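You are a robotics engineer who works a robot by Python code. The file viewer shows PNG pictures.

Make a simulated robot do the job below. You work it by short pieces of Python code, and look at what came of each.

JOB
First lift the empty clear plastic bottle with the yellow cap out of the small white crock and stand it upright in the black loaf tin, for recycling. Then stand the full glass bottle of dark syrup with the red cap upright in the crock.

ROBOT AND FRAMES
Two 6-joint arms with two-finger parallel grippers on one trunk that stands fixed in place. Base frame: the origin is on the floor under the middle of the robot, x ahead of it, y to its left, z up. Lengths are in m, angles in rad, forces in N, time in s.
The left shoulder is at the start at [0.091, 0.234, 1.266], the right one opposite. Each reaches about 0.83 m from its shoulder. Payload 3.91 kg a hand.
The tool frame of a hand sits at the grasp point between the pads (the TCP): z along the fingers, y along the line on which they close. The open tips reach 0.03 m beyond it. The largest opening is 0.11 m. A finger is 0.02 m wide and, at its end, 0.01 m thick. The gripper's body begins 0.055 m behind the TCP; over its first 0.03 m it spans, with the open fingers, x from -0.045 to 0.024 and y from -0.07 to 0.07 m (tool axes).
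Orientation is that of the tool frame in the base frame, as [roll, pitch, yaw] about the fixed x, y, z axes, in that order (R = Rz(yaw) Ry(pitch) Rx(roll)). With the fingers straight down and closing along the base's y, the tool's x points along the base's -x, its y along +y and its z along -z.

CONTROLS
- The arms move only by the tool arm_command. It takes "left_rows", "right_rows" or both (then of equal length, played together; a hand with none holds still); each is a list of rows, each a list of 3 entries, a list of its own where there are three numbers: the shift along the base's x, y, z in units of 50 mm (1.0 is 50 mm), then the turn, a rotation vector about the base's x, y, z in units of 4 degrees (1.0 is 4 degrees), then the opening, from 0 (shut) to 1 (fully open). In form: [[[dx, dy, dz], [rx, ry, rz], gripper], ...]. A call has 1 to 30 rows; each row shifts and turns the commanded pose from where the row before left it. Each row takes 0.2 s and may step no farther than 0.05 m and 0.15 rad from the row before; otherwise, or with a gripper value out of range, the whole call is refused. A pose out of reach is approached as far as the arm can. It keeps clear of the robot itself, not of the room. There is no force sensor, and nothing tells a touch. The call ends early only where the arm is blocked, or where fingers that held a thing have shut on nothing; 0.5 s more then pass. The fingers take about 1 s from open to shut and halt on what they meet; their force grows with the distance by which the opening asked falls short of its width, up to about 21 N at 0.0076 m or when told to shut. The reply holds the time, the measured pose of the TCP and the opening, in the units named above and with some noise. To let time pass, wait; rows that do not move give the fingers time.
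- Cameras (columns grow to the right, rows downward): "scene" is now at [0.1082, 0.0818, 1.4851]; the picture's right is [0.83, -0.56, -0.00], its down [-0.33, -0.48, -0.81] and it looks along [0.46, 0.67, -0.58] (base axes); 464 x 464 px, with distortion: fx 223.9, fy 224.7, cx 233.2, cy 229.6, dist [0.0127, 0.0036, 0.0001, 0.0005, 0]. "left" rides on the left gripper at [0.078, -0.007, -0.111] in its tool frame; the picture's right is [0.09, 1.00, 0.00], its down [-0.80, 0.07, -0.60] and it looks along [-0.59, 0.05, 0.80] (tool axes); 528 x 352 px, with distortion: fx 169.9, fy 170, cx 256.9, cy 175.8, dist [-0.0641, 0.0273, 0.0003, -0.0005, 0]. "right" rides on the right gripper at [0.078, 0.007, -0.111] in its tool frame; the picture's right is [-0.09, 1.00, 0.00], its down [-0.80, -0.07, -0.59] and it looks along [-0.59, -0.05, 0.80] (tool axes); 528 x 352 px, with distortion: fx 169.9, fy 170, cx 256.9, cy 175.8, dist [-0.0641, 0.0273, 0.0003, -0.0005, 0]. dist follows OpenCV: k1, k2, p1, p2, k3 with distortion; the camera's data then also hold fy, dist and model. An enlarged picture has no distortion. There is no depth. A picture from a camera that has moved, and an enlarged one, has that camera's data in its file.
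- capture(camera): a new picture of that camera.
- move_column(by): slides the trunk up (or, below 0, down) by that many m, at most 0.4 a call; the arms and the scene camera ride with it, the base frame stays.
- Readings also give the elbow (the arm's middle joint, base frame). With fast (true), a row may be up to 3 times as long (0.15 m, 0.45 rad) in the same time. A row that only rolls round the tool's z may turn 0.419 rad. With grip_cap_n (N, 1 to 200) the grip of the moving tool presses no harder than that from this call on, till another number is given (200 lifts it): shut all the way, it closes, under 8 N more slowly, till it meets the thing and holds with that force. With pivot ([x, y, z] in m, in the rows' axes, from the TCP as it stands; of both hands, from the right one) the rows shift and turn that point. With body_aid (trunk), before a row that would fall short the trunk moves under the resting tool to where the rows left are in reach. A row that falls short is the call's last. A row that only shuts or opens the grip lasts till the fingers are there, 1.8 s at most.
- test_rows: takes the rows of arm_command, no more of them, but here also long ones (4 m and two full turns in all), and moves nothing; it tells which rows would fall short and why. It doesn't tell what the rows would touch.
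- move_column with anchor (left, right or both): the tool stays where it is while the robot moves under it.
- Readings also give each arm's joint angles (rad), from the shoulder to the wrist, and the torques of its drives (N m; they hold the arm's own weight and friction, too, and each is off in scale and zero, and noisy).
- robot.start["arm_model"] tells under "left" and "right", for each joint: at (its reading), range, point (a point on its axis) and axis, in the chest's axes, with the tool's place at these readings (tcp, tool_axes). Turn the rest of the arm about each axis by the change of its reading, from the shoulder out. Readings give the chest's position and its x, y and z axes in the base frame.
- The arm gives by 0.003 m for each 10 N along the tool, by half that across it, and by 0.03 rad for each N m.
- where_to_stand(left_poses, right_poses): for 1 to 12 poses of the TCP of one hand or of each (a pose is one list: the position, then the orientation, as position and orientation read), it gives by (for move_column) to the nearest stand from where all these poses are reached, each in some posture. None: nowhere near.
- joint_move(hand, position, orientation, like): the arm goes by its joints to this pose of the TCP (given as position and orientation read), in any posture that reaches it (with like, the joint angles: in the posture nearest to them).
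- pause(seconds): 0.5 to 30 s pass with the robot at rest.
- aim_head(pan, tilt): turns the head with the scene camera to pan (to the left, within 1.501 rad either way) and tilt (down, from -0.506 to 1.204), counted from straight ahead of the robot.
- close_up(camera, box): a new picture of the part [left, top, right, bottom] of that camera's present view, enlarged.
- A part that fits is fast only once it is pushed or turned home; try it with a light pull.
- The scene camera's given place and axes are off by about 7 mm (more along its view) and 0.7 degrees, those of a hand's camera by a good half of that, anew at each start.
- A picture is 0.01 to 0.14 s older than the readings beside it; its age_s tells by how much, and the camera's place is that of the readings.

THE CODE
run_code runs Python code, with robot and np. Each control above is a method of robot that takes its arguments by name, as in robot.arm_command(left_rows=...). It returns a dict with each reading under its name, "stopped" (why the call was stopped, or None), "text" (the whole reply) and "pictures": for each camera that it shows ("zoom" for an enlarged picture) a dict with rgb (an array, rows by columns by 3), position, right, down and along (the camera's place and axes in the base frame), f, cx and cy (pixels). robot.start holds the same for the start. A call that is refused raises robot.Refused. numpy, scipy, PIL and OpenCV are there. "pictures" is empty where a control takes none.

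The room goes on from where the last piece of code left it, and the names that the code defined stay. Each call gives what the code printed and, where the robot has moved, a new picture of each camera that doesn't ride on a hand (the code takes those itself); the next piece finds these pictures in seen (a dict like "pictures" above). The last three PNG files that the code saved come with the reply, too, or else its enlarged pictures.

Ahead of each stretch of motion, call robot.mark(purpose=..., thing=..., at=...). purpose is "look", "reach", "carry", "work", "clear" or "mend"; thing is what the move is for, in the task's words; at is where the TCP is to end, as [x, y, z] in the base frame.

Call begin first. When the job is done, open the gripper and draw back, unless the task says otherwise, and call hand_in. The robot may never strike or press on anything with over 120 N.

Request:
begin()

```text
The code runs in /workdir/runs/start0.
t: 0.0
left_position: [0.2559, 0.3507, 1.317]
left_orientation: [-3.139, -0.003, -3.141]
left_finger_gap: 0.1099
left_joint angles: [0.689, 2.149, 0.0, 2.269, -0.693, 1.737, -2.395]
left_joint torques: [3.37, 10.7, -0.29, -5.08, -0.02, -0.05, -0.03]
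left_elbow: [0.0324, 0.53, 1.4464]
right_position: [0.5988, 0.082, 1.3557]
right_orientation: [-3.139, -0.003, 3.141]
right_finger_gap: 0.11
right_joint angles: [2.135, -0.122, 0.0, 0.035, 0.48, -2.004, 0.562]
right_joint torques: [24.19, 9.73, 0.18, 6.44, -0.12, -0.1, -0.17]
right_elbow: [0.3582, -0.0568, 1.4417]
trunk travel left (down, up): [-0.757, 0.183]
chest position: [0.0046, 0.0035, 1.2615]
chest axes: [[1.0, 0.0, -0.0033], [0.0, 1.0, -0.0025], [0.0033, 0.0025, 1.0]]
head pan, tilt: [0.972, 0.616]
at 0 s; pictures: scene
```

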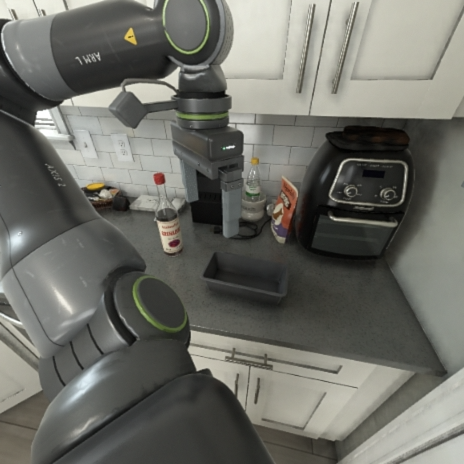

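```python
import json
from PIL import Image
s=robot.start
print({k:v for k,v in s.items() if k not in('pictures','text')})
p=s['pictures']['scene']
print({k:v for k,v in p.items() if k!='rgb'})
def save(p,name,scale=1):
    im=Image.fromarray(np.asarray(p['rgb']).astype(np.uint8))
    if scale!=1: im=im.resize((int(im.width*scale),int(im.height*scale)),Image.LANCZOS)
    im.save(name)
save(p,'scene0.png',2)
l=robot.capture(camera='left')['pictures']['left'];save(l,'l0.png',2)
r=robot.capture(camera='right')['pictures']['right'];save(r,'r0.png',2)
print({k:v for k,v in l.items() if k!='rgb'})
```

```text
{'stopped': None, 't': 0.0, 'left_position': [0.2559, 0.3507, 1.317], 'left_orientation': [-3.139, -0.003, -3.141], 'left_finger_gap': 0.1099, 'left_joint angles': [0.689, 2.149, 0.0, 2.269, -0.693, 1.737, -2.395], 'left_joint torques': [3.37, 10.7, -0.29, -5.08, -0.02, -0.05, -0.03], 'left_elbow': [0.0324, 0.53, 1.4464], 'right_position': [0.5988, 0.082, 1.3557], 'right_orientation': [-3.139, -0.003, 3.141], 'right_finger_gap': 0.11, 'right_joint angles': [2.135, -0.122, 0.0, 0.035, 0.48, -2.004, 0.562], 'right_joint torques': [24.19, 9.73, 0.18, 6.44, -0.12, -0.1, -0.17], 'right_elbow': [0.3582, -0.0568, 1.4417], 'trunk travel left (down, up)': [-0.757, 0.183], 'chest position': [0.0046, 0.0035, 1.2615], 'chest axes': [[1.0, 0.0, -0.0033], [0.0, 1.0, -0.0025], [0.0033, 0.0025, 1.0]], 'head pan, tilt': [0.972, 0.616], 'arm_model': {'left': {'at': [0.68888, 2.14902, 0.0, 2.2691, -0.69359, 1.73713, -2.39424], 'range': [[-1.15192, 2.96706], [-0.40143, 2.56563], [0.0, 0.0], [0.03491, 2.51327], [-2.86234, 2.86234], [-2.00713, 2.00713], [-3.00197, 3.00197]], 'point': [[0.0758, 0.1618, 0.0008], [0.0868, 0.2308, 0.0049], [0.0651, 0.3205, 0.0549], [0.0299, 0.5267, 0.1841], [0.1037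, 0.4755, 0.2149], [0.2462, 0.3432, 0.2478], [0.2465, 0.3434, 0.1928]], 'axis': [[0.0008, -0.9683, -0.2498], [0.7699, -0.1588, 0.6181], [0.0, 0.0, 0.0], [0.6038, 0.4947, -0.6251], [-0.7225, 0.6709, -0.1669], [0.6796, 0.7335, 0.0068], [-0.0056, -0.0041, 1.0]], 'slides': [False, False, False, False, False, False, False], 'tcp': [0.2472, 0.344, 0.0578], 'tool_axes': [[-1.0, -0.0001, -0.0056], [-0.0002, 1.0, 0.0041], [0.0056, 0.0041, -1.0]]}, 'right': {'at': [2.13454, -0.12235, 0.0, 0.0356, 0.47997, -2.00329, 0.56147], 'range': [[-1.15192, 2.96706], [-0.40143, 2.56563], [0.0, 0.0], [0.03491, 2.51327], [-2.86234, 2.86234], [-2.00713, 2.00713], [-3.00197, 3.00197]], 'point': [[0.0758, -0.1682, 0.0], [0.0903, -0.2317, 0.0257], [0.1729, -0.1818, 0.0672], [0.3547, -0.0614, 0.1806], [0.4372, -0.0205, 0.204], [0.5883, 0.0744, 0.2878], [0.5886, 0.0746, 0.2328]], 'axis': [[-0.0008, -0.9695, 0.245], [0.537, -0.2071, -0.8178], [0.0, 0.0, 0.0], [0.3061, -0.8555, 0.4176], [0.7664, 0.4816, 0.4249], [0.5323, -0.8466, -0.0005], [0.0052, 0.0038, -1.0]], 'slides': [False, False, False, False, False, False, False], 'tcp': [0.5893, 0.0752, 0.0978], 'tool_axes': [[-1.0, 0.0001, -0.0052], [0.0001, 1.0, 0.0038], [0.0052, 0.0038, -1.0]]}}}
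{'position': array([0.1082, 0.0818, 1.4851]), 'right': array([ 0.8259, -0.5638, -0.0013]), 'down': array([-0.3287, -0.4797, -0.8135]), 'along': array([ 0.458 ,  0.6724, -0.5815]), 'f': 223.9, 'cx': 233.2, 'cy': 229.6, 'fy': 224.7, 'dist': array([0.0127, 0.0036, 0.0001, 0.0005, 0.    ]), 'model': 'radial', 'age_s': 0.092}
{'position': array([0.1782, 0.3437, 1.4285]), 'right': array([-0.0872,  0.9962,  0.001 ]), 'down': array([0.8017, 0.0696, 0.5935]), 'along': array([ 0.5912,  0.0526, -0.8048]), 'f': 169.9, 'cx': 256.9, 'cy': 175.8, 'fy': 170.0, 'dist': array([-0.0641,  0.0273,  0.0003, -0.0005,  0.    ]), 'model': 'radial', 'age_s': 0.099}
at 0 s; pictures: scene0.png, l0.png, r0.png
```

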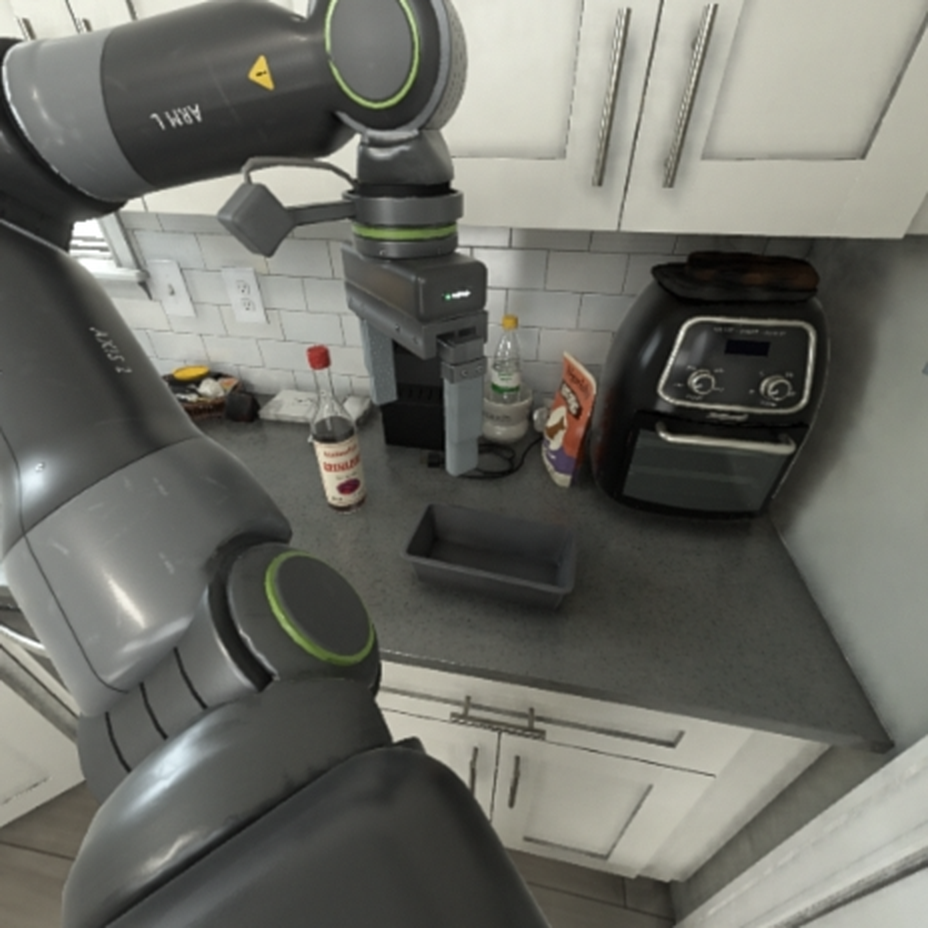

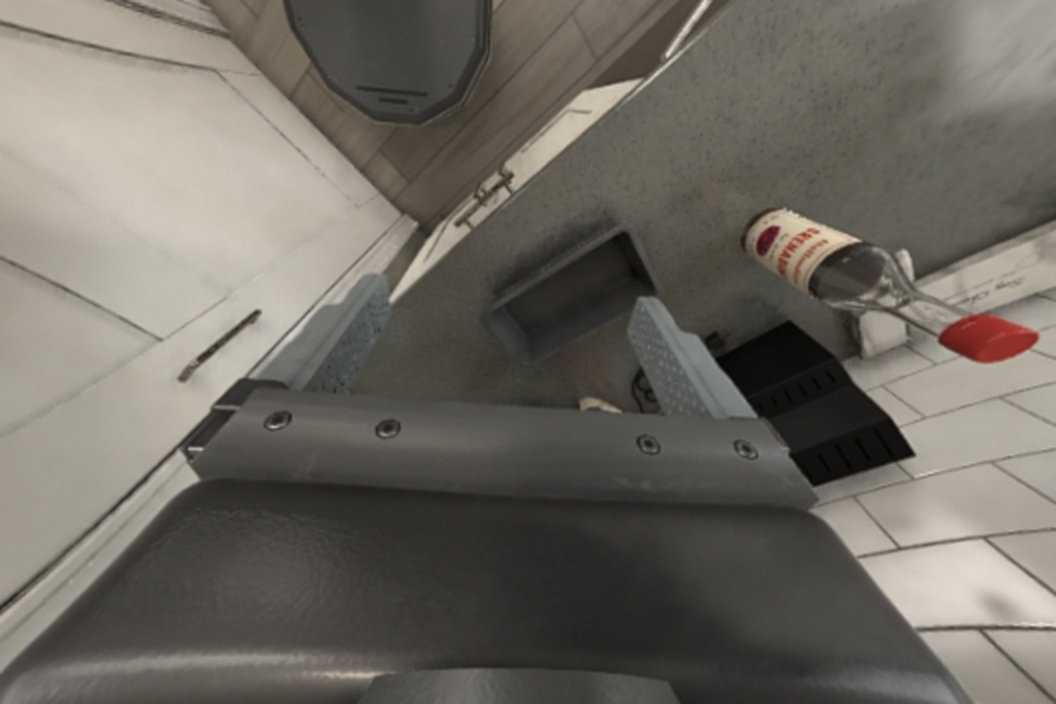

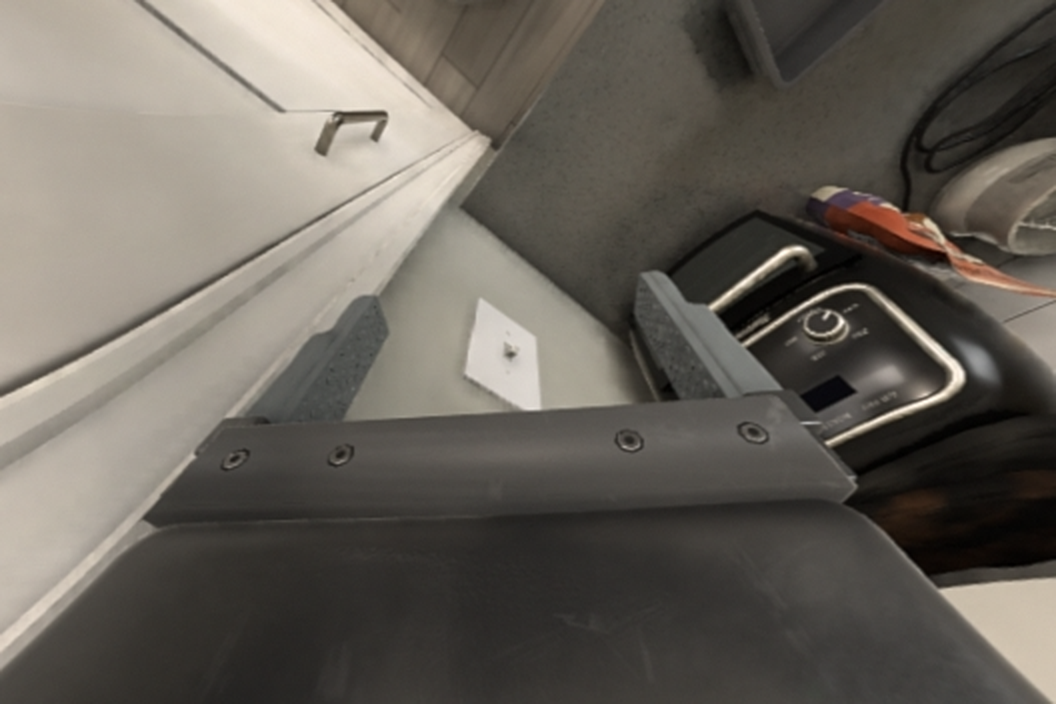

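```python
import cv2
def ray(p,u,v):
    f=p['f'];fy=p.get('fy',f)
    if 'dist' in p and p['dist'] is not None:
        K=np.array([[f,0,p['cx']],[0,fy,p['cy']],[0,0,1]])
        x,y=cv2.undistortPointsIter(np.array([[[u,v]]],float),K,np.array(p['dist'],float),None,None,(3,100,1e-9))[0,0]
    else: x=(u-p['cx'])/f;y=(v-p['cy'])/fy
    d=np.array(p['right'])*x+np.array(p['down'])*y+np.array(p['along'])
    return np.array(p['position']),d/np.linalg.norm(d)
def onz(p,u,v,z):
    o,d=ray(p,u,v);return o+d*(z-o[2])/d[2]
def proj(p,X):
    X=np.atleast_2d(np.array(X,float))-p['position']
    C=np.stack([X@p['right'],X@p['down'],X@p['along']],1)
    f=p['f'];fy=p.get('fy',f)
    K=np.array([[f,0,p['cx']],[0,fy,p['cy']],[0,0,1]])
    d=np.array(p['dist'],float) if 'dist' in p and p['dist'] is not None else np.zeros(5)
    return cv2.projectPoints(C,np.zeros(3),np.zeros(3),K,d)[0][:,0]
def tri(rays):
    A=np.zeros((3,3));b=np.zeros(3)
    for o,d in rays:
        M=np.eye(3)-np.outer(d,d);A+=M;b+=M@o
    X=np.linalg.solve(A,b)
    return X,[float(np.linalg.norm(np.cross(X-o,d))) for o,d in rays]
def info(p): print({k:v for k,v in p.items() if k!='rgb'},p['rgb'].shape)
S0=p
z1=robot.close_up(camera='scene',box=[215,140,315,240])['pictures']['zoom'];info(z1);save(z1,'z1.png',2)
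z2=robot.close_up(camera='scene',box=[120,165,220,265])['pictures']['zoom'];info(z2);save(z2,'z2.png',2)
z3=robot.close_up(camera='scene',box=[190,220,300,330])['pictures']['zoom'];info(z3);save(z3,'z3.png',2)
```

```text
{'position': array([0.1082, 0.0818, 1.4851]), 'right': array([ 0.8259, -0.5638, -0.0013]), 'down': array([-0.3287, -0.4797, -0.8135]), 'along': array([ 0.458 ,  0.6724, -0.5815]), 'f': 1040.3, 'cx': 84.6, 'cy': 414.7, 'age_s': 0.092} (464, 464, 3)
{'position': array([0.1082, 0.0818, 1.4851]), 'right': array([ 0.8259, -0.5638, -0.0013]), 'down': array([-0.3287, -0.4797, -0.8135]), 'along': array([ 0.458 ,  0.6724, -0.5815]), 'f': 1042.0, 'cx': 525.3, 'cy': 299.6, 'age_s': 0.092} (464, 464, 3)
{'position': array([0.1082, 0.0818, 1.4851]), 'right': array([ 0.8259, -0.5638, -0.0013]), 'down': array([-0.3287, -0.4797, -0.8135]), 'along': array([ 0.458 ,  0.6724, -0.5815]), 'f': 945.1, 'cx': 182.4, 'cy': 41.6, 'age_s': 0.092} (464, 464, 3)
at 0 s; pictures: z1.png, z2.png, z3.png
```

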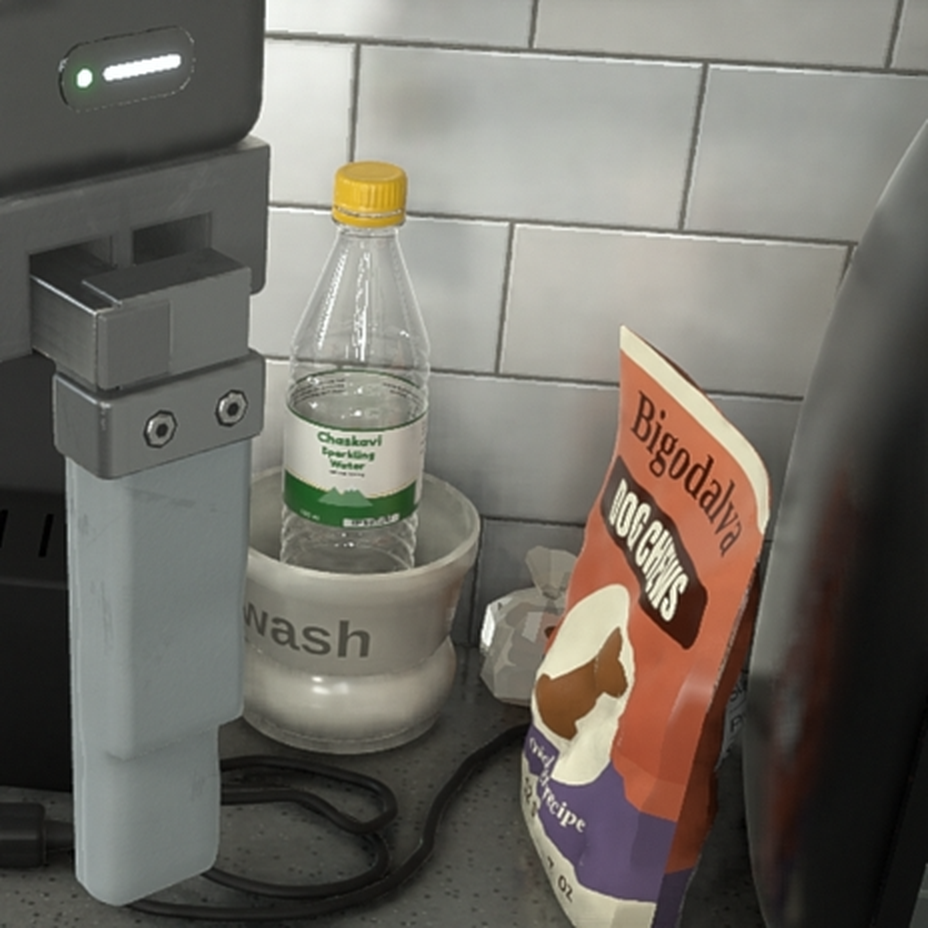

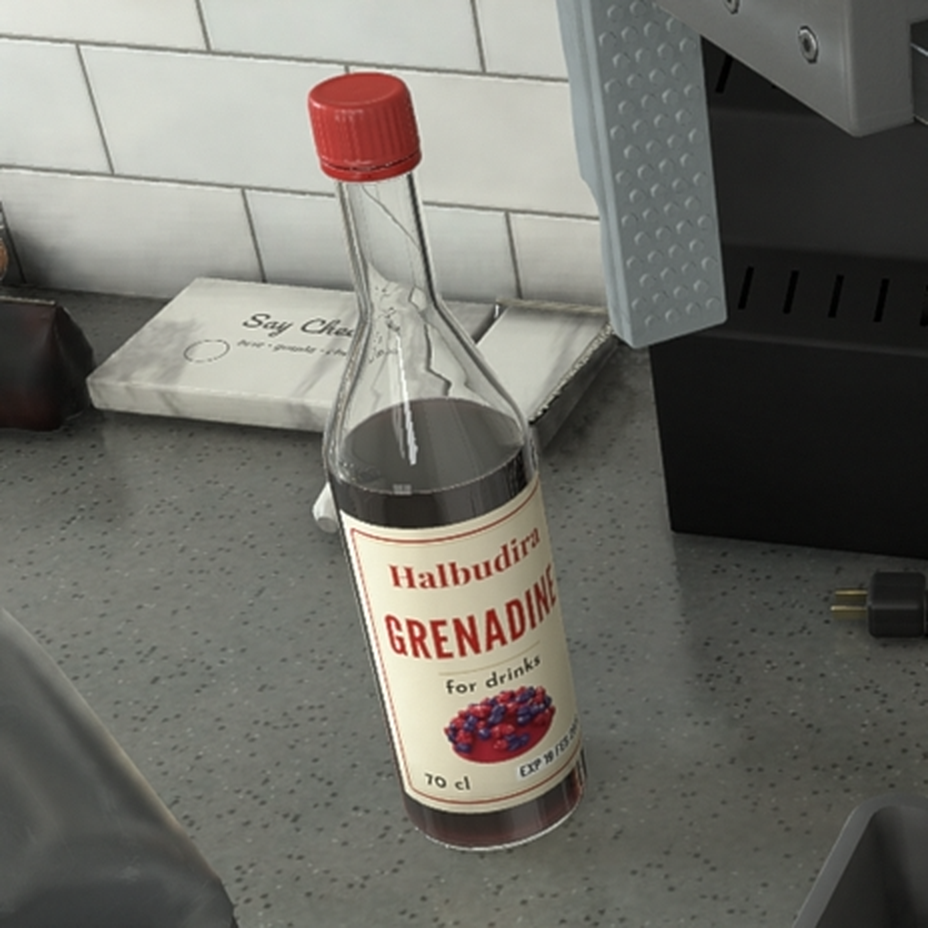

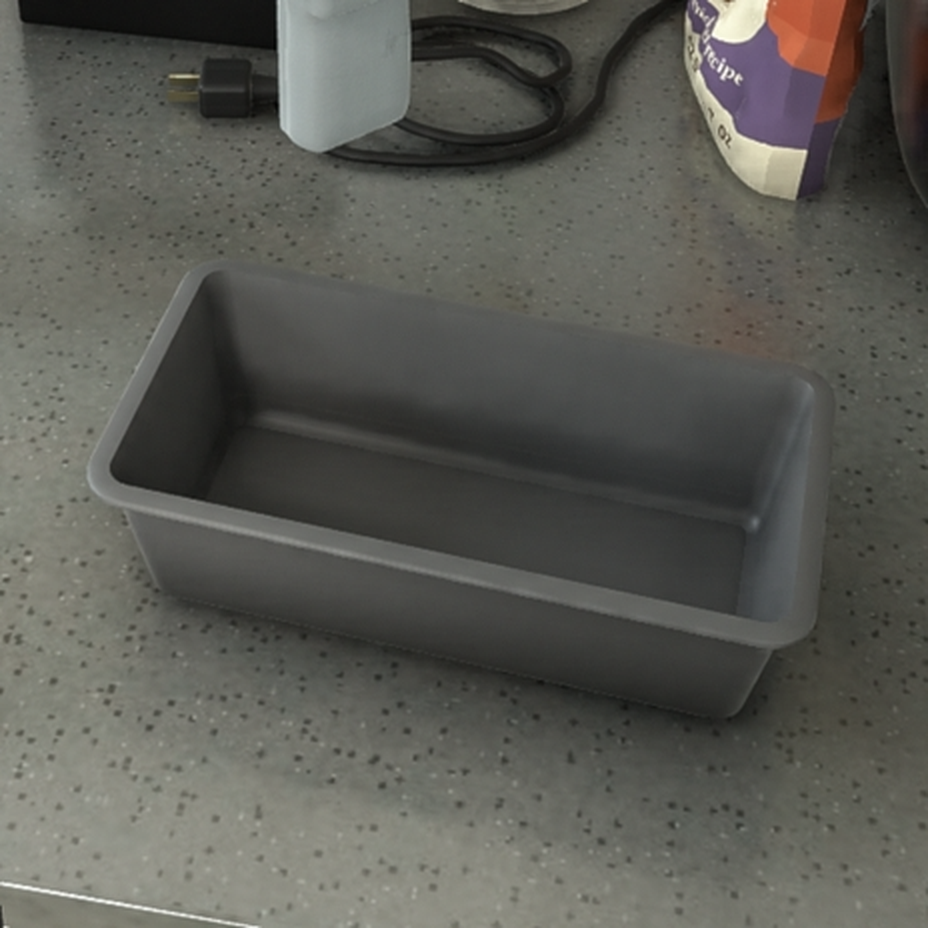

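```python
zl1=robot.close_up(camera='left',box=[360,85,528,197])['pictures']['zoom'];info(zl1);save(zl1,'zl1.png',2)
zl2=robot.close_up(camera='left',box=[220,100,355,190])['pictures']['zoom'];info(zl2);save(zl2,'zl2.png',2)
zr1=robot.close_up(camera='right',box=[288,0,528,160])['pictures']['zoom'];info(zr1);save(zr1,'zr1.png',2)
```

```text
{'position': array([0.1782, 0.3437, 1.4285]), 'right': array([-0.0872,  0.9962,  0.001 ]), 'down': array([0.8017, 0.0696, 0.5935]), 'along': array([ 0.5912,  0.0526, -0.8048]), 'f': 518.8, 'cx': -307.2, 'cy': 287.0, 'age_s': 0.099} (354, 528, 3)
{'position': array([0.1782, 0.3437, 1.4285]), 'right': array([-0.0872,  0.9962,  0.001 ]), 'down': array([0.8017, 0.0696, 0.5935]), 'along': array([ 0.5912,  0.0526, -0.8048]), 'f': 648.2, 'cx': 142.6, 'cy': 298.3, 'age_s': 0.099} (354, 528, 3)
{'position': array([0.5209, 0.0898, 1.4661]), 'right': array([ 8.830e-02,  9.961e-01, -9.000e-04]), 'down': array([ 0.8022, -0.0705,  0.593 ]), 'along': array([ 0.5906, -0.0532, -0.8052]), 'f': 360.2, 'cx': -54.1, 'cy': 387.5, 'age_s': 0.091} (354, 528, 3)
at 0 s; pictures: zl1.png, zl2.png, zr1.png
```

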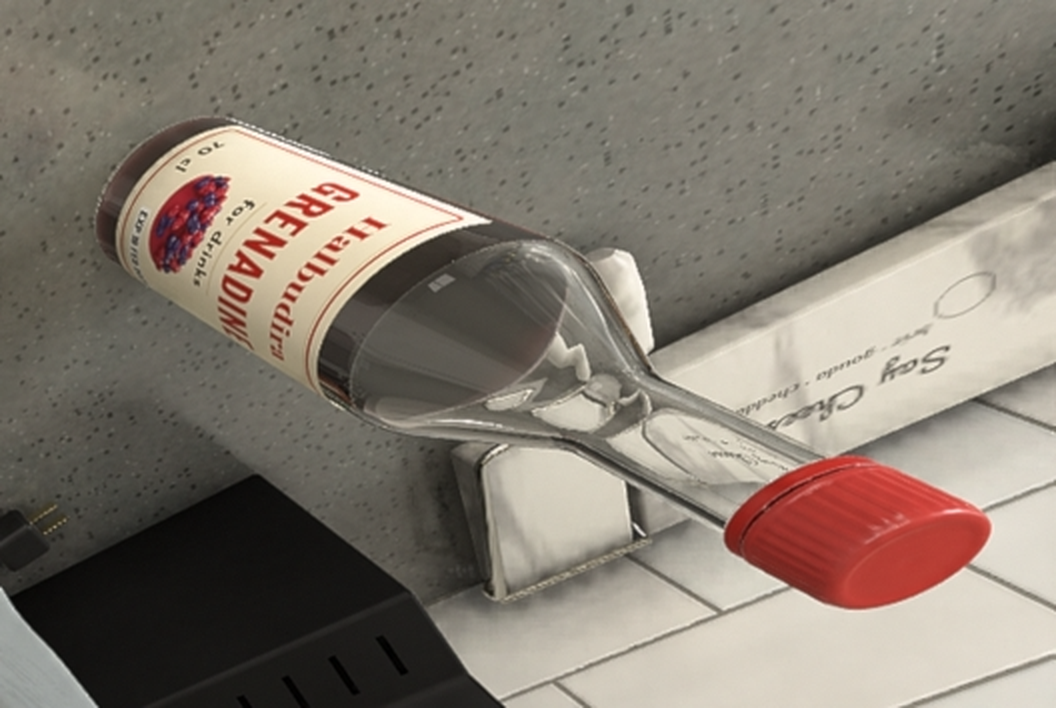

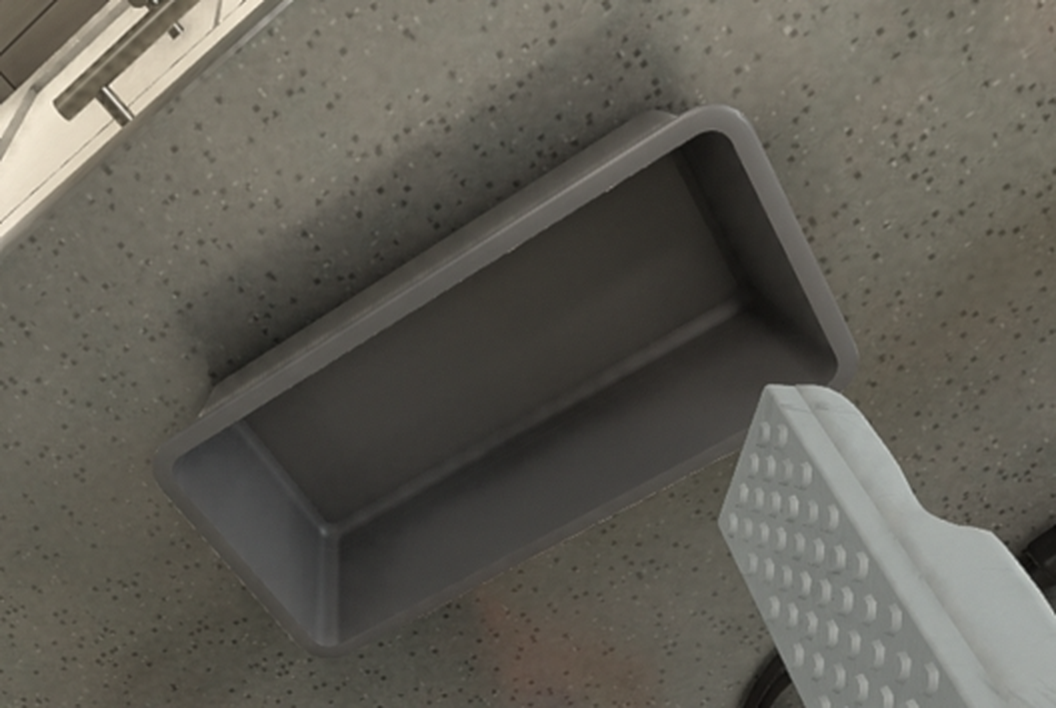

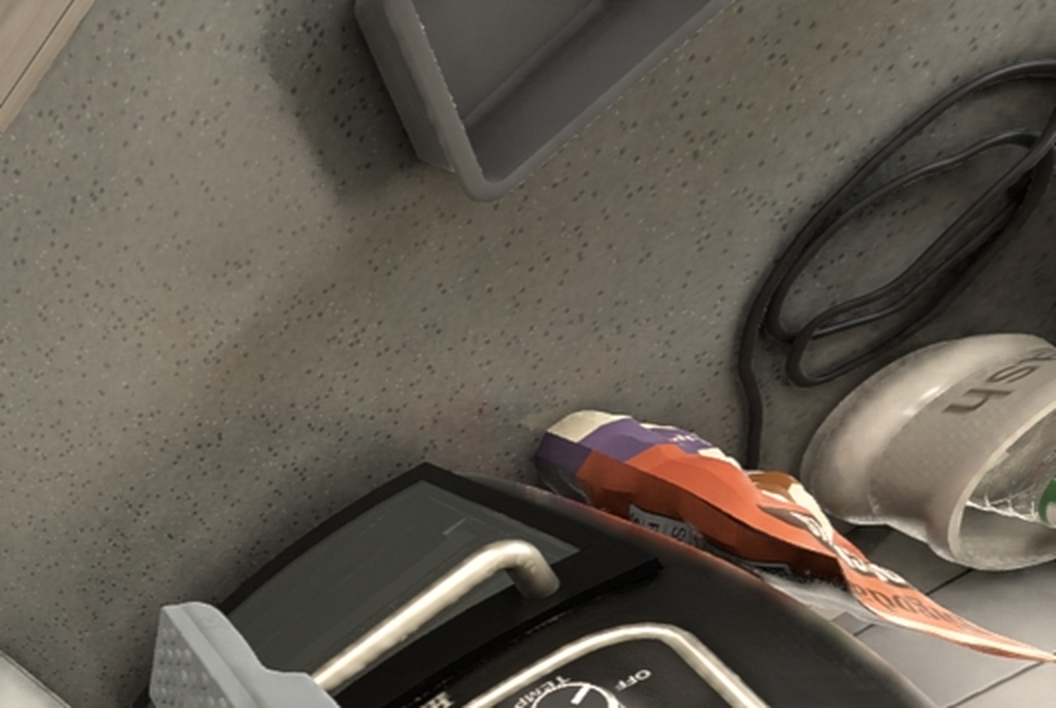

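```python
def R2(p,U,V,s=2): return ray(p,(U+.5)/s-.5,(V+.5)/s-.5)
def Z2(p,U,V,z,s=2): return onz(p,(U+.5)/s-.5,(V+.5)/s-.5,z)
np.set_printoptions(precision=4,suppress=True)
print('red cap top',tri([R2(z2,359,90),R2(zl1,912,560)]))
print('tin inner rim near-left',tri([R2(z3,112,476),R2(zl2,717,132)]))
print('tin inner rim far-left',tri([R2(z3,212,272),R2(zl2,837,378)]))
print('tin inner rim near-right',tri([R2(z3,786,621),R2(zl2,173,464)]))
print('tin inner rim far-right',tri([R2(z3,810,382),R2(zl2,328,645)]),tri([R2(z3,810,382),R2(zl2,328,645),R2(zr1,491,181)]))
print('tin floor far-right',tri([R2(z3,750,527),R2(zl2,327,527)]))
print('tin floor far-left',tri([R2(z3,246,422),R2(zl2,742,302)]))
print('knife block corner',tri([R2(z2,672,531),R2(zl1,252,475)]))
print('plug tips',tri([R2(z2,833,592),R2(zl1,66,520)]),tri([R2(z2,831,609),R2(zl1,55,506)]))
print('bag bottom',tri([R2(z3,797,197),R2(zr1,546,432)]))
print('h letter',tri([R2(z1,367,657),R2(zr1,945,408)]))
print('cheese o',tri([R2(z2,206,350),R2(zl1,965,293)]))
print('70',tri([R2(z2,434,780),R2(zl1,210,146)]))
print('G',tri([R2(z2,394,632),R2(zl1,333,193)]))
```

```text
red cap top (array([0.2675, 0.6567, 1.2607]), [0.0038386528019482757, 0.0038386528019482575])
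tin inner rim near-left (array([0.2877, 0.4914, 1.0111]), [0.0030739902433698906, 0.003073990243369871])
tin inner rim far-left (array([0.3637, 0.5534, 1.0197]), [0.003385939540135466, 0.00338593954013552])
tin inner rim near-right (array([0.4306, 0.3236, 1.0062]), [0.0004713551287052282, 0.00047135512870518])
tin inner rim far-right (array([0.5069, 0.3902, 1.0128]), [0.000447515366086851, 0.0004475153660867222]) (array([0.52  , 0.3946, 0.9971]), [0.00529587068094507, 0.002630930302164078, 0.0031436404831502135])
tin floor far-right (array([0.4885, 0.3897, 0.9509]), [0.0006054608869697839, 0.0006054608869697681])
tin floor far-left (array([0.3682, 0.5421, 0.9477]), [0.0032173289236290883, 0.0032173289236291443])
knife block corner (array([0.3981, 0.7899, 0.9897]), [0.004667907020222041, 0.0046679070202221154])
plug tips (array([0.4319, 0.7111, 0.99  ]), [0.003936145369725415, 0.003936145369725604]) (array([0.4263, 0.7038, 0.9876]), [0.003454559018187131, 0.003454559018186905])
bag bottom (array([0.6655, 0.5365, 0.9222]), [0.0038320453848304506, 0.003832045384830386])
h letter (array([0.6569, 0.7215, 0.9825]), [0.0027465444710340864, 0.0027465444710340577])
cheese o (array([0.2749, 1.0173, 1.0114]), [0.00806344697611032, 0.00806344697611038])
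70 (array([0.2525, 0.6824, 0.9938]), [0.0049049128471356585, 0.004904912847135778])
G (array([0.2503, 0.6792, 1.0634]), [0.0054892323295251694, 0.005489232329525112])
at 0 s; pictures: none, as the robot has not moved
```

```python
def tiles(cam,x0,y0,x1,y1,w,h):
    out=[]
    xs=np.linspace(x0,x1-w,max(1,int(np.ceil((x1-x0-w)/(w*.85)))+1));ys=np.linspace(y0,y1-h,max(1,int(np.ceil((y1-y0-h)/(h*.85)))+1))
    for y in ys:
        for x in xs:
            out.append(robot.close_up(camera=cam,box=[int(x),int(y),int(x+w),int(y+h)])['pictures']['zoom'])
    return out
TS=tiles('scene',90,150,450,380,90,90)
TL=tiles('left',180,0,528,210,120,80)
TR=tiles('right',220,0,528,170,120,80)
print(len(TS),len(TL),len(TR))
def ortho(T,z,ext=(0.0,0.95,-0.05,1.05),res=0.001):
    xs=np.arange(ext[0],ext[1],res);ys=np.arange(ext[3],ext[2],-res)
    X,Y=np.meshgrid(xs,ys);P=np.stack([X,Y,np.full_like(X,z)],-1)
    acc=np.zeros(X.shape+(3,));W=np.zeros(X.shape)
    for p in T:
        Q=P-p['position'];d=Q@p['along'];d=np.where(d>1e-3,d,1e-3)
        u=(Q@p['right'])/d*p['f']+p['cx'];v=(Q@p['down'])/d*p['f']+p['cy']
        h,w=p['rgb'].shape[:2]
        wt=np.clip(np.minimum(np.minimum(u,w-1-u),np.minimum(v,h-1-v)),0,40)
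        im=cv2.remap(p['rgb'].astype(np.float32),u.astype(np.float32),v.astype(np.float32),cv2.INTER_LINEAR)
        acc+=im*wt[...,None];W+=wt
    return (acc/np.maximum(W,1e-6)[...,None]).astype(np.uint8)
OS,OL,OR=[ortho(T,0.92) for T in(TS,TL,TR)]
for n,o in zip('slr',(OS,OL,OR)): Image.fromarray(o).save(f'o{n}.png')
```

```text
15 12 9
at 0 s; pictures: os.png, ol.png, or.png
```

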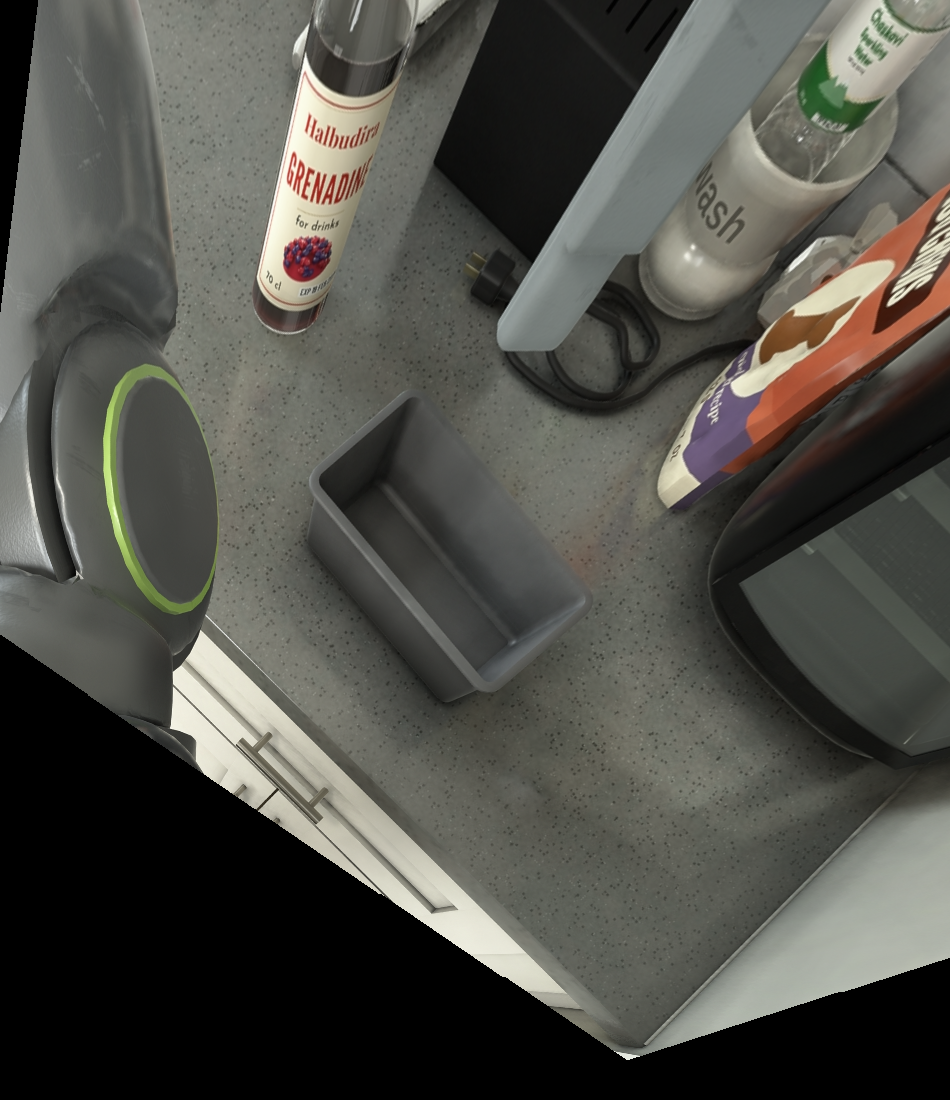

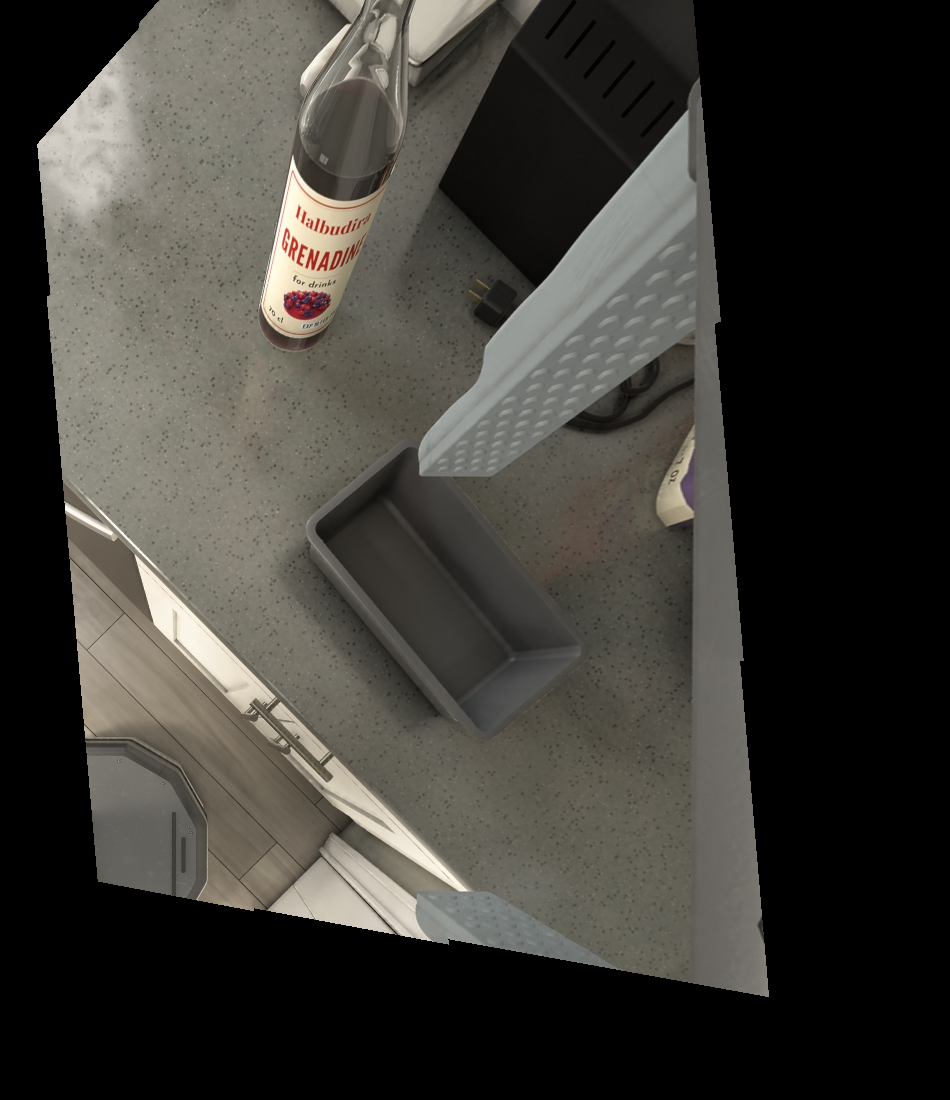

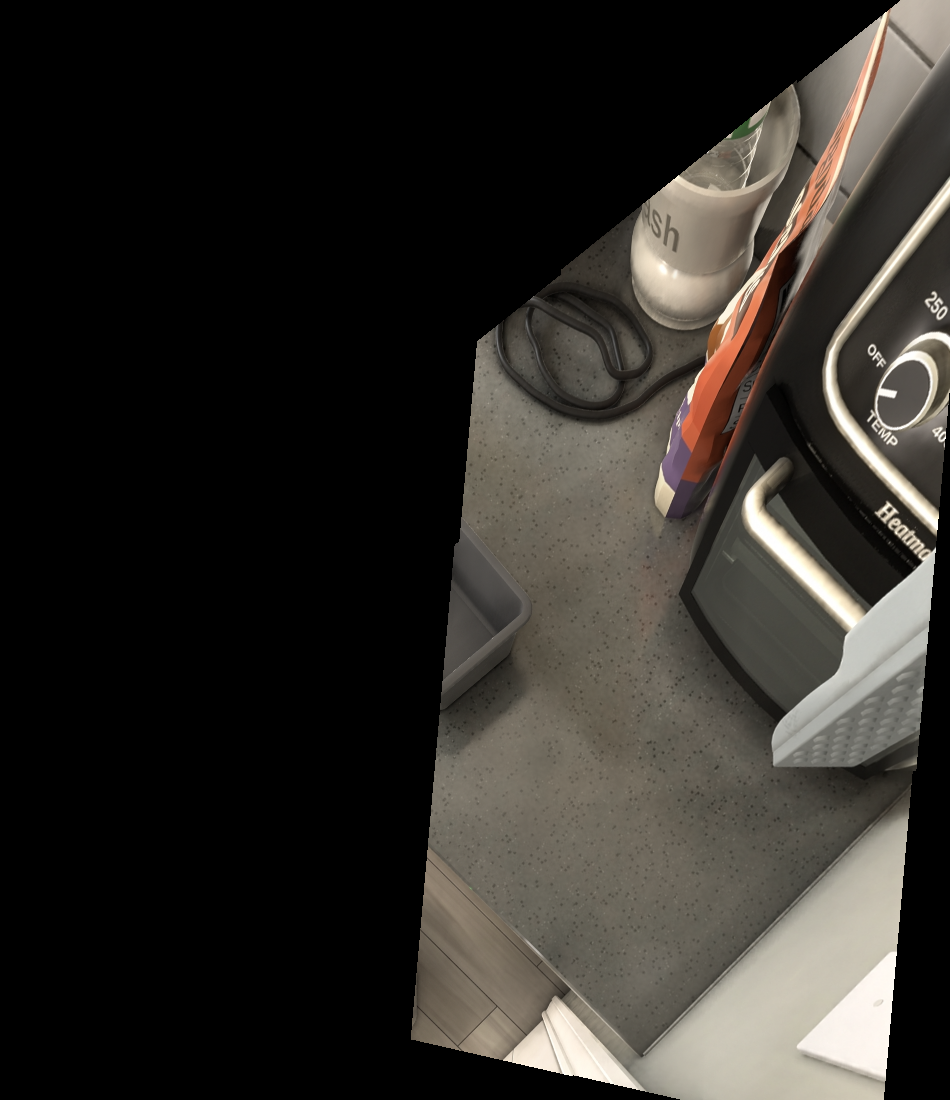

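```python
from scipy.spatial.transform import Rotation as Rot
from scipy.optimize import least_squares
def hp(o):
    g=cv2.cvtColor(o,cv2.COLOR_RGB2GRAY).astype(np.float32)
    b=cv2.GaussianBlur(g,(0,0),4)
    return np.clip((cv2.GaussianBlur(g,(0,0),0.9)-b)/(b+10),-.2,.2)
def match(A,B,z,ext=(0.0,0.95,-0.05,1.05),res=.001,h=22,sr=35,step=22,th=.55):
    a,b=hp(A),hp(B);out=[]
    for y in range(h+sr,a.shape[0]-h-sr,step):
        for x in range(h+sr,a.shape[1]-h-sr,step):
            t=a[y-h:y+h+1,x-h:x+h+1]
            if A[y-h:y+h+1,x-h:x+h+1].min()<25 or A[y-h:y+h+1,x-h:x+h+1].std(axis=(0,1)).max()>12: continue
            c=cv2.matchTemplate(b[y-h-sr:y+h+sr+1,x-h-sr:x+h+sr+1],t,cv2.TM_CCOEFF_NORMED)
            _,m,_,(i,j)=cv2.minMaxLoc(c)
            if m<th or i in(0,2*sr) or j in (0,2*sr): continue
            c2=c.copy();c2[max(0,j-4):j+5,max(0,i-4):i+5]=0
            if c2.max()>m*.6: continue
            di=.5*(c[j,i-1]-c[j,i+1])/(c[j,i-1]-2*m+c[j,i+1]);dj=.5*(c[j-1,i]-c[j+1,i])/(c[j-1,i]-2*m+c[j+1,i])
            out.append([ext[0]+x*res,ext[3]-y*res,z,ext[0]+(x+i+di-sr)*res,ext[3]-(y+j+dj-sr)*res,z])
    return np.array(out)
MSL=match(OS,OL,.92);MSR=match(OS,OR,.92);MLR=match(OL,OR,.92)
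print(len(MSL),len(MSR),len(MLR))
def camR(p): 
    M=np.stack([p['right'],p['down'],p['along']],1);U,_,Vt=np.linalg.svd(M);return U@Vt
cams={'scene':TS[0],'left':TL[0],'right':TR[0]}
pairs=[('scene',TS[0],'left',TL[0],MSL),('scene',TS[0],'right',TR[0],MSR),('left',TL[0],'right',TR[0],MLR)]
idx={'scene':0,'left':6,'right':12}
def corr_hit(p,e,P,z):
    Rm=camR(p);o=p['position']+Rm@e[:3]
    d=(P-p['position'])@Rm
    d=Rot.from_rotvec(e[3:]).apply(d)@Rm.T
    return o+d*((z-o[2])/d[:,2])[:,None]
sig=np.r_[[.004,.004,.007],[np.radians(.45)]*3,[.0025,.0025,.004],[np.radians(.27)]*3,[.0025,.0025,.004],[np.radians(.27)]*3]
def resid(x):
    r=[]
    for a,pa,b,pb,M in pairs:
        r.append(((corr_hit(pa,x[idx[a]:idx[a]+6],M[:,:3],x[18])-corr_hit(pb,x[idx[b]:idx[b]+6],M[:,3:],x[18]))[:,:2]/.0007).ravel())
    return np.concatenate(r+[x[:18]/sig])
sol=least_squares(resid,np.r_[np.zeros(18),.92],loss='soft_l1',f_scale=2,x_scale=.01)
E=sol.x;print(E[:18].reshape(3,6),E[18],np.std(sol.fun[:-18])*.7,'mm')
print(np.sqrt(np.diag(np.linalg.inv(sol.jac.T@sol.jac))))
```

```text
298 229 160
[[ 0.0497 -0.0044  0.1036  0.0008  0.0006  0.0014]
 [-0.2164  0.0011  0.0013 -0.0002 -0.0002 -0.0008]
 [ 0.0077 -0.2807 -0.1597  0.0002 -0.      0.0001]] 1.4230003357393983 0.043813518581151616 mm
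[0.0045 0.0031 0.0049 0.0075 0.0075 0.0063 0.0057 0.0025 0.0039 0.0047
 0.0047 0.0045 0.0055 0.003  0.0039 0.0047 0.0047 0.0046 0.004 ]
at 0 s; pictures: none, as the robot has not moved
```

```python
def resid(x):
    r=[]
    for a,pa,b,pb,M in pairs:
        r.append(((corr_hit(pa,x[idx[a]:idx[a]+6],M[:,:3],x[18])-corr_hit(pb,x[idx[b]:idx[b]+6],M[:,3:],x[18]))[:,:2]/.0007*(.54/(1.46-x[18]))).ravel())
    r=np.concatenate(r);r=np.sign(r)*np.sqrt(2*(np.sqrt(1+r*r)-1))
    return np.concatenate([r,x[:18]/sig])
sol=least_squares(resid,np.r_[np.zeros(18),.92],x_scale=.01)
E=sol.x;print(E[:18].reshape(3,6),E[18],np.std(sol.fun[:-18])*.7,'mm')
print(np.sqrt(np.diag(np.linalg.inv(sol.jac.T@sol.jac))))
```

```text
[[ 0.0042  0.0077  0.0099 -0.0111  0.0128 -0.    ]
 [-0.0008 -0.0042  0.0096 -0.0026 -0.0033 -0.0062]
 [ 0.0024 -0.0042  0.014   0.0014 -0.0098 -0.0027]] 0.9122656096286647 0.9666882852833274 mm
[0.002  0.002  0.0028 0.0007 0.0024 0.0017 0.0021 0.0019 0.0025 0.0011
 0.0018 0.0023 0.002  0.0022 0.0027 0.0016 0.002  0.0024 0.0049]
at 0 s; pictures: none, as the robot has not moved
```

```python
for a,pa,b,pb,M in pairs:
    d=(corr_hit(pa,E[idx[a]:idx[a]+6],M[:,:3],E[18])-corr_hit(pb,E[idx[b]:idx[b]+6],M[:,3:],E[18]))[:,:2]*1000
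    n=np.linalg.norm(d,axis=1);print(a,b,np.percentile(n,[10,50,75,90,95,100]))
def corr_hit(p,e,P,z,k=0):
    Rm=camR(p);o=p['position']+Rm@e[:3]
    d=(P-p['position'])@Rm;d=d*np.array([1+k,1+k,1])
    d=Rot.from_rotvec(e[3:]).apply(d)@Rm.T
    return o+d*((z-o[2])/d[:,2])[:,None]
pairs2=[]
for a,pa,b,pb,M in pairs:
    d=(corr_hit(pa,E[idx[a]:idx[a]+6],M[:,:3],E[18])-corr_hit(pb,E[idx[b]:idx[b]+6],M[:,3:],E[18]))[:,:2]*1000
    pairs2.append((a,pa,b,pb,M[np.linalg.norm(d,axis=1)<1.5]))
for ks in (1e-5,.005):
    def resid(x):
        r=[]
        for a,pa,b,pb,M in pairs2:
            r.append(((corr_hit(pa,x[idx[a]:idx[a]+6],M[:,:3],x[18],x[19+idx[a]//6])-corr_hit(pb,x[idx[b]:idx[b]+6],M[:,3:],x[18],x[19+idx[b]//6]))[:,:2]/.001*(.54/(1.46-x[18]))).ravel())
        r=np.concatenate(r)
        return np.concatenate([r,x[:18]/sig,x[19:]/ks])
    sol=least_squares(resid,np.r_[np.zeros(18),.92,0,0,0],x_scale=.01)
    E2=sol.x;print(E2[:18].reshape(3,6),E2[18:],np.std(sol.fun[:-21]),'mm')
    print(np.sqrt(np.diag(np.linalg.inv(sol.jac.T@sol.jac))))
```

```text
scene left [ 0.044   0.103   0.1537  0.2543  0.2958 63.7472]
scene right [ 0.024   0.0835  0.1109  0.1543  0.3168 44.3939]
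left right [ 0.0461  0.0948  0.1491  0.2247  0.369  38.3182]
[[ 0.0015 -0.0002 -0.0005 -0.01    0.0107 -0.0002]
 [-0.0003 -0.0002 -0.0033 -0.0024 -0.0009 -0.0063]
 [ 0.0007 -0.0004  0.0028 -0.0012 -0.0071 -0.0012]] [0.9213 0.     0.     0.    ] 0.08108260983045475 mm
[0.0021 0.002  0.0028 0.0009 0.0025 0.0018 0.0021 0.0019 0.0026 0.0014
 0.0019 0.0023 0.002  0.0022 0.0027 0.0022 0.0022 0.0025 0.005  0.
 0.     0.    ]
[[ 0.0012 -0.     -0.0008 -0.0089  0.0099  0.    ]
 [-0.      0.0001 -0.0028 -0.0018  0.0006 -0.006 ]
 [ 0.0004 -0.0005  0.0026 -0.0022 -0.006  -0.0001]] [0.9205 0.001  0.0027 0.0002] 0.08138216152222867 mm
[0.0021 0.0021 0.0031 0.0013 0.0027 0.0019 0.0021 0.002  0.0027 0.0019
 0.0023 0.0024 0.002  0.0023 0.0029 0.003  0.0024 0.0027 0.0052 0.0018
 0.0026 0.0035]
at 0 s; pictures: none, as the robot has not moved
```

```python
ks=1e-5
sol=least_squares(resid,np.r_[np.zeros(18),.92,0,0,0],x_scale=.01);E=sol.x;ZC=E[18]
def fix(p,cam):
    e=E[idx[cam]:idx[cam]+6];q=dict(p);Rm=camR(p)
    q['position']=p['position']+Rm@e[:3];R_=Rm@Rot.from_rotvec(e[3:]).as_matrix()
    q['right'],q['down'],q['along']=R_.T;return q
fz1,fz2,fz3,fS=[fix(q,'scene') for q in(z1,z2,z3,S0)]
fl1,fl2,fL=[fix(q,'left') for q in (zl1,zl2,l)];fr1,fR=fix(zr1,'right'),fix(r,'right')
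print('red cap top',tri([R2(fz2,359,90),R2(fl1,912,560)]))
print('tin inner rim near-left',tri([R2(fz3,112,476),R2(fl2,717,132)]))
print('tin inner rim far-left',tri([R2(fz3,212,272),R2(fl2,837,378)]))
print('tin inner rim near-right',tri([R2(fz3,786,621),R2(fl2,173,464)]))
print('tin inner rim far-right',tri([R2(fz3,810,382),R2(fl2,328,645),R2(fr1,491,181)]))
print('tin floor far-right',tri([R2(fz3,750,527),R2(fl2,327,527)]))
print('tin floor far-left',tri([R2(fz3,246,422),R2(fl2,742,302)]))
print('knife block corner',tri([R2(fz2,672,531),R2(fl1,252,475)]))
print('knife block upper',tri([R2(fz2,650,347),R2(fl1,410,592)]))
print('bag bottom',tri([R2(fz3,797,197),R2(fr1,546,432)]))
print('h letter',tri([R2(fz1,367,657),R2(fr1,945,408)]))
print('bag top',tri([R2(fz1,623,325),R2(fR,1054,292)]))
print('edge',Z2(fS,382,649,ZC),Z2(fS,890,745,ZC),Z2(fS,772,515,ZC),'wall',Z2(fz2,20,287,ZC),Z2(fz2,170,299,ZC),Z2(fz1,470,645,ZC))
a=robot.close_up(camera='scene',box=[50,0,464,200])['pictures']['zoom'];save(a,'a.png',2);info(a)
b=robot.close_up(camera='scene',box=[225,150,300,225])['pictures']['zoom'];save(b,'b.png',2)
c=robot.close_up(camera='right',box=[438,65,528,155])['pictures']['zoom'];save(c,'c.png',2)
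```

```text
red cap top (array([0.2921, 0.7339, 1.2204]), [0.0006576160218775945, 0.0006576160218775512])
tin inner rim near-left (array([0.2956, 0.4976, 0.9895]), [0.00011233875289409174, 0.00011233875289405524])
tin inner rim far-left (array([0.3796, 0.5688, 0.9893]), [0.0008800394189942924, 0.0008800394189942863])
tin inner rim near-right (array([0.4433, 0.3213, 0.9883]), [0.0010979078053675474, 0.0010979078053675654])
tin inner rim far-right (array([0.525 , 0.3912, 0.9913]), [0.001080787550013978, 0.0010793829516921917, 0.001402361793315686])
tin floor far-right (array([0.5074, 0.3914, 0.925 ]), [3.398243657713868e-05, 3.398243657720448e-05])
tin floor far-left (array([0.3831, 0.5543, 0.9157]), [0.0005862027033887864, 0.0005862027033887826])
knife block corner (array([0.4314, 0.8528, 0.9285]), [0.0007226156366801776, 0.0007226156366802978])
knife block upper (array([0.4572, 0.9111, 0.9936]), [0.0019787442627024433, 0.0019787442627026025])
bag bottom (array([0.6665, 0.5236, 0.9231]), [0.0002981309903379382, 0.00029813099033811866])
h letter (array([0.6582, 0.7055, 0.9824]), [0.0002388228784733958, 0.0002388228784732958])
bag top (array([0.7373, 0.645 , 1.1376]), [0.008470410148055515, 0.008470410148055302])
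edge [0.2114 0.4236 0.9213] [ 0.6365 -0.0065  0.9213] [0.9152 0.2588 0.9213] wall [0.2379 1.2992 0.9213] [0.3047 1.2361 0.9213] [0.7768 0.7598 0.9213]
{'position': array([0.1082, 0.0818, 1.4851]), 'right': array([ 0.8259, -0.5638, -0.0013]), 'down': array([-0.3287, -0.4797, -0.8135]), 'along': array([ 0.458 ,  0.6724, -0.5815]), 'f': 254.5, 'cx': 206.3, 'cy': 261.4, 'age_s': 0.092} (464, 464, 3)
at 0 s; pictures: a.png, b.png, c.png
```

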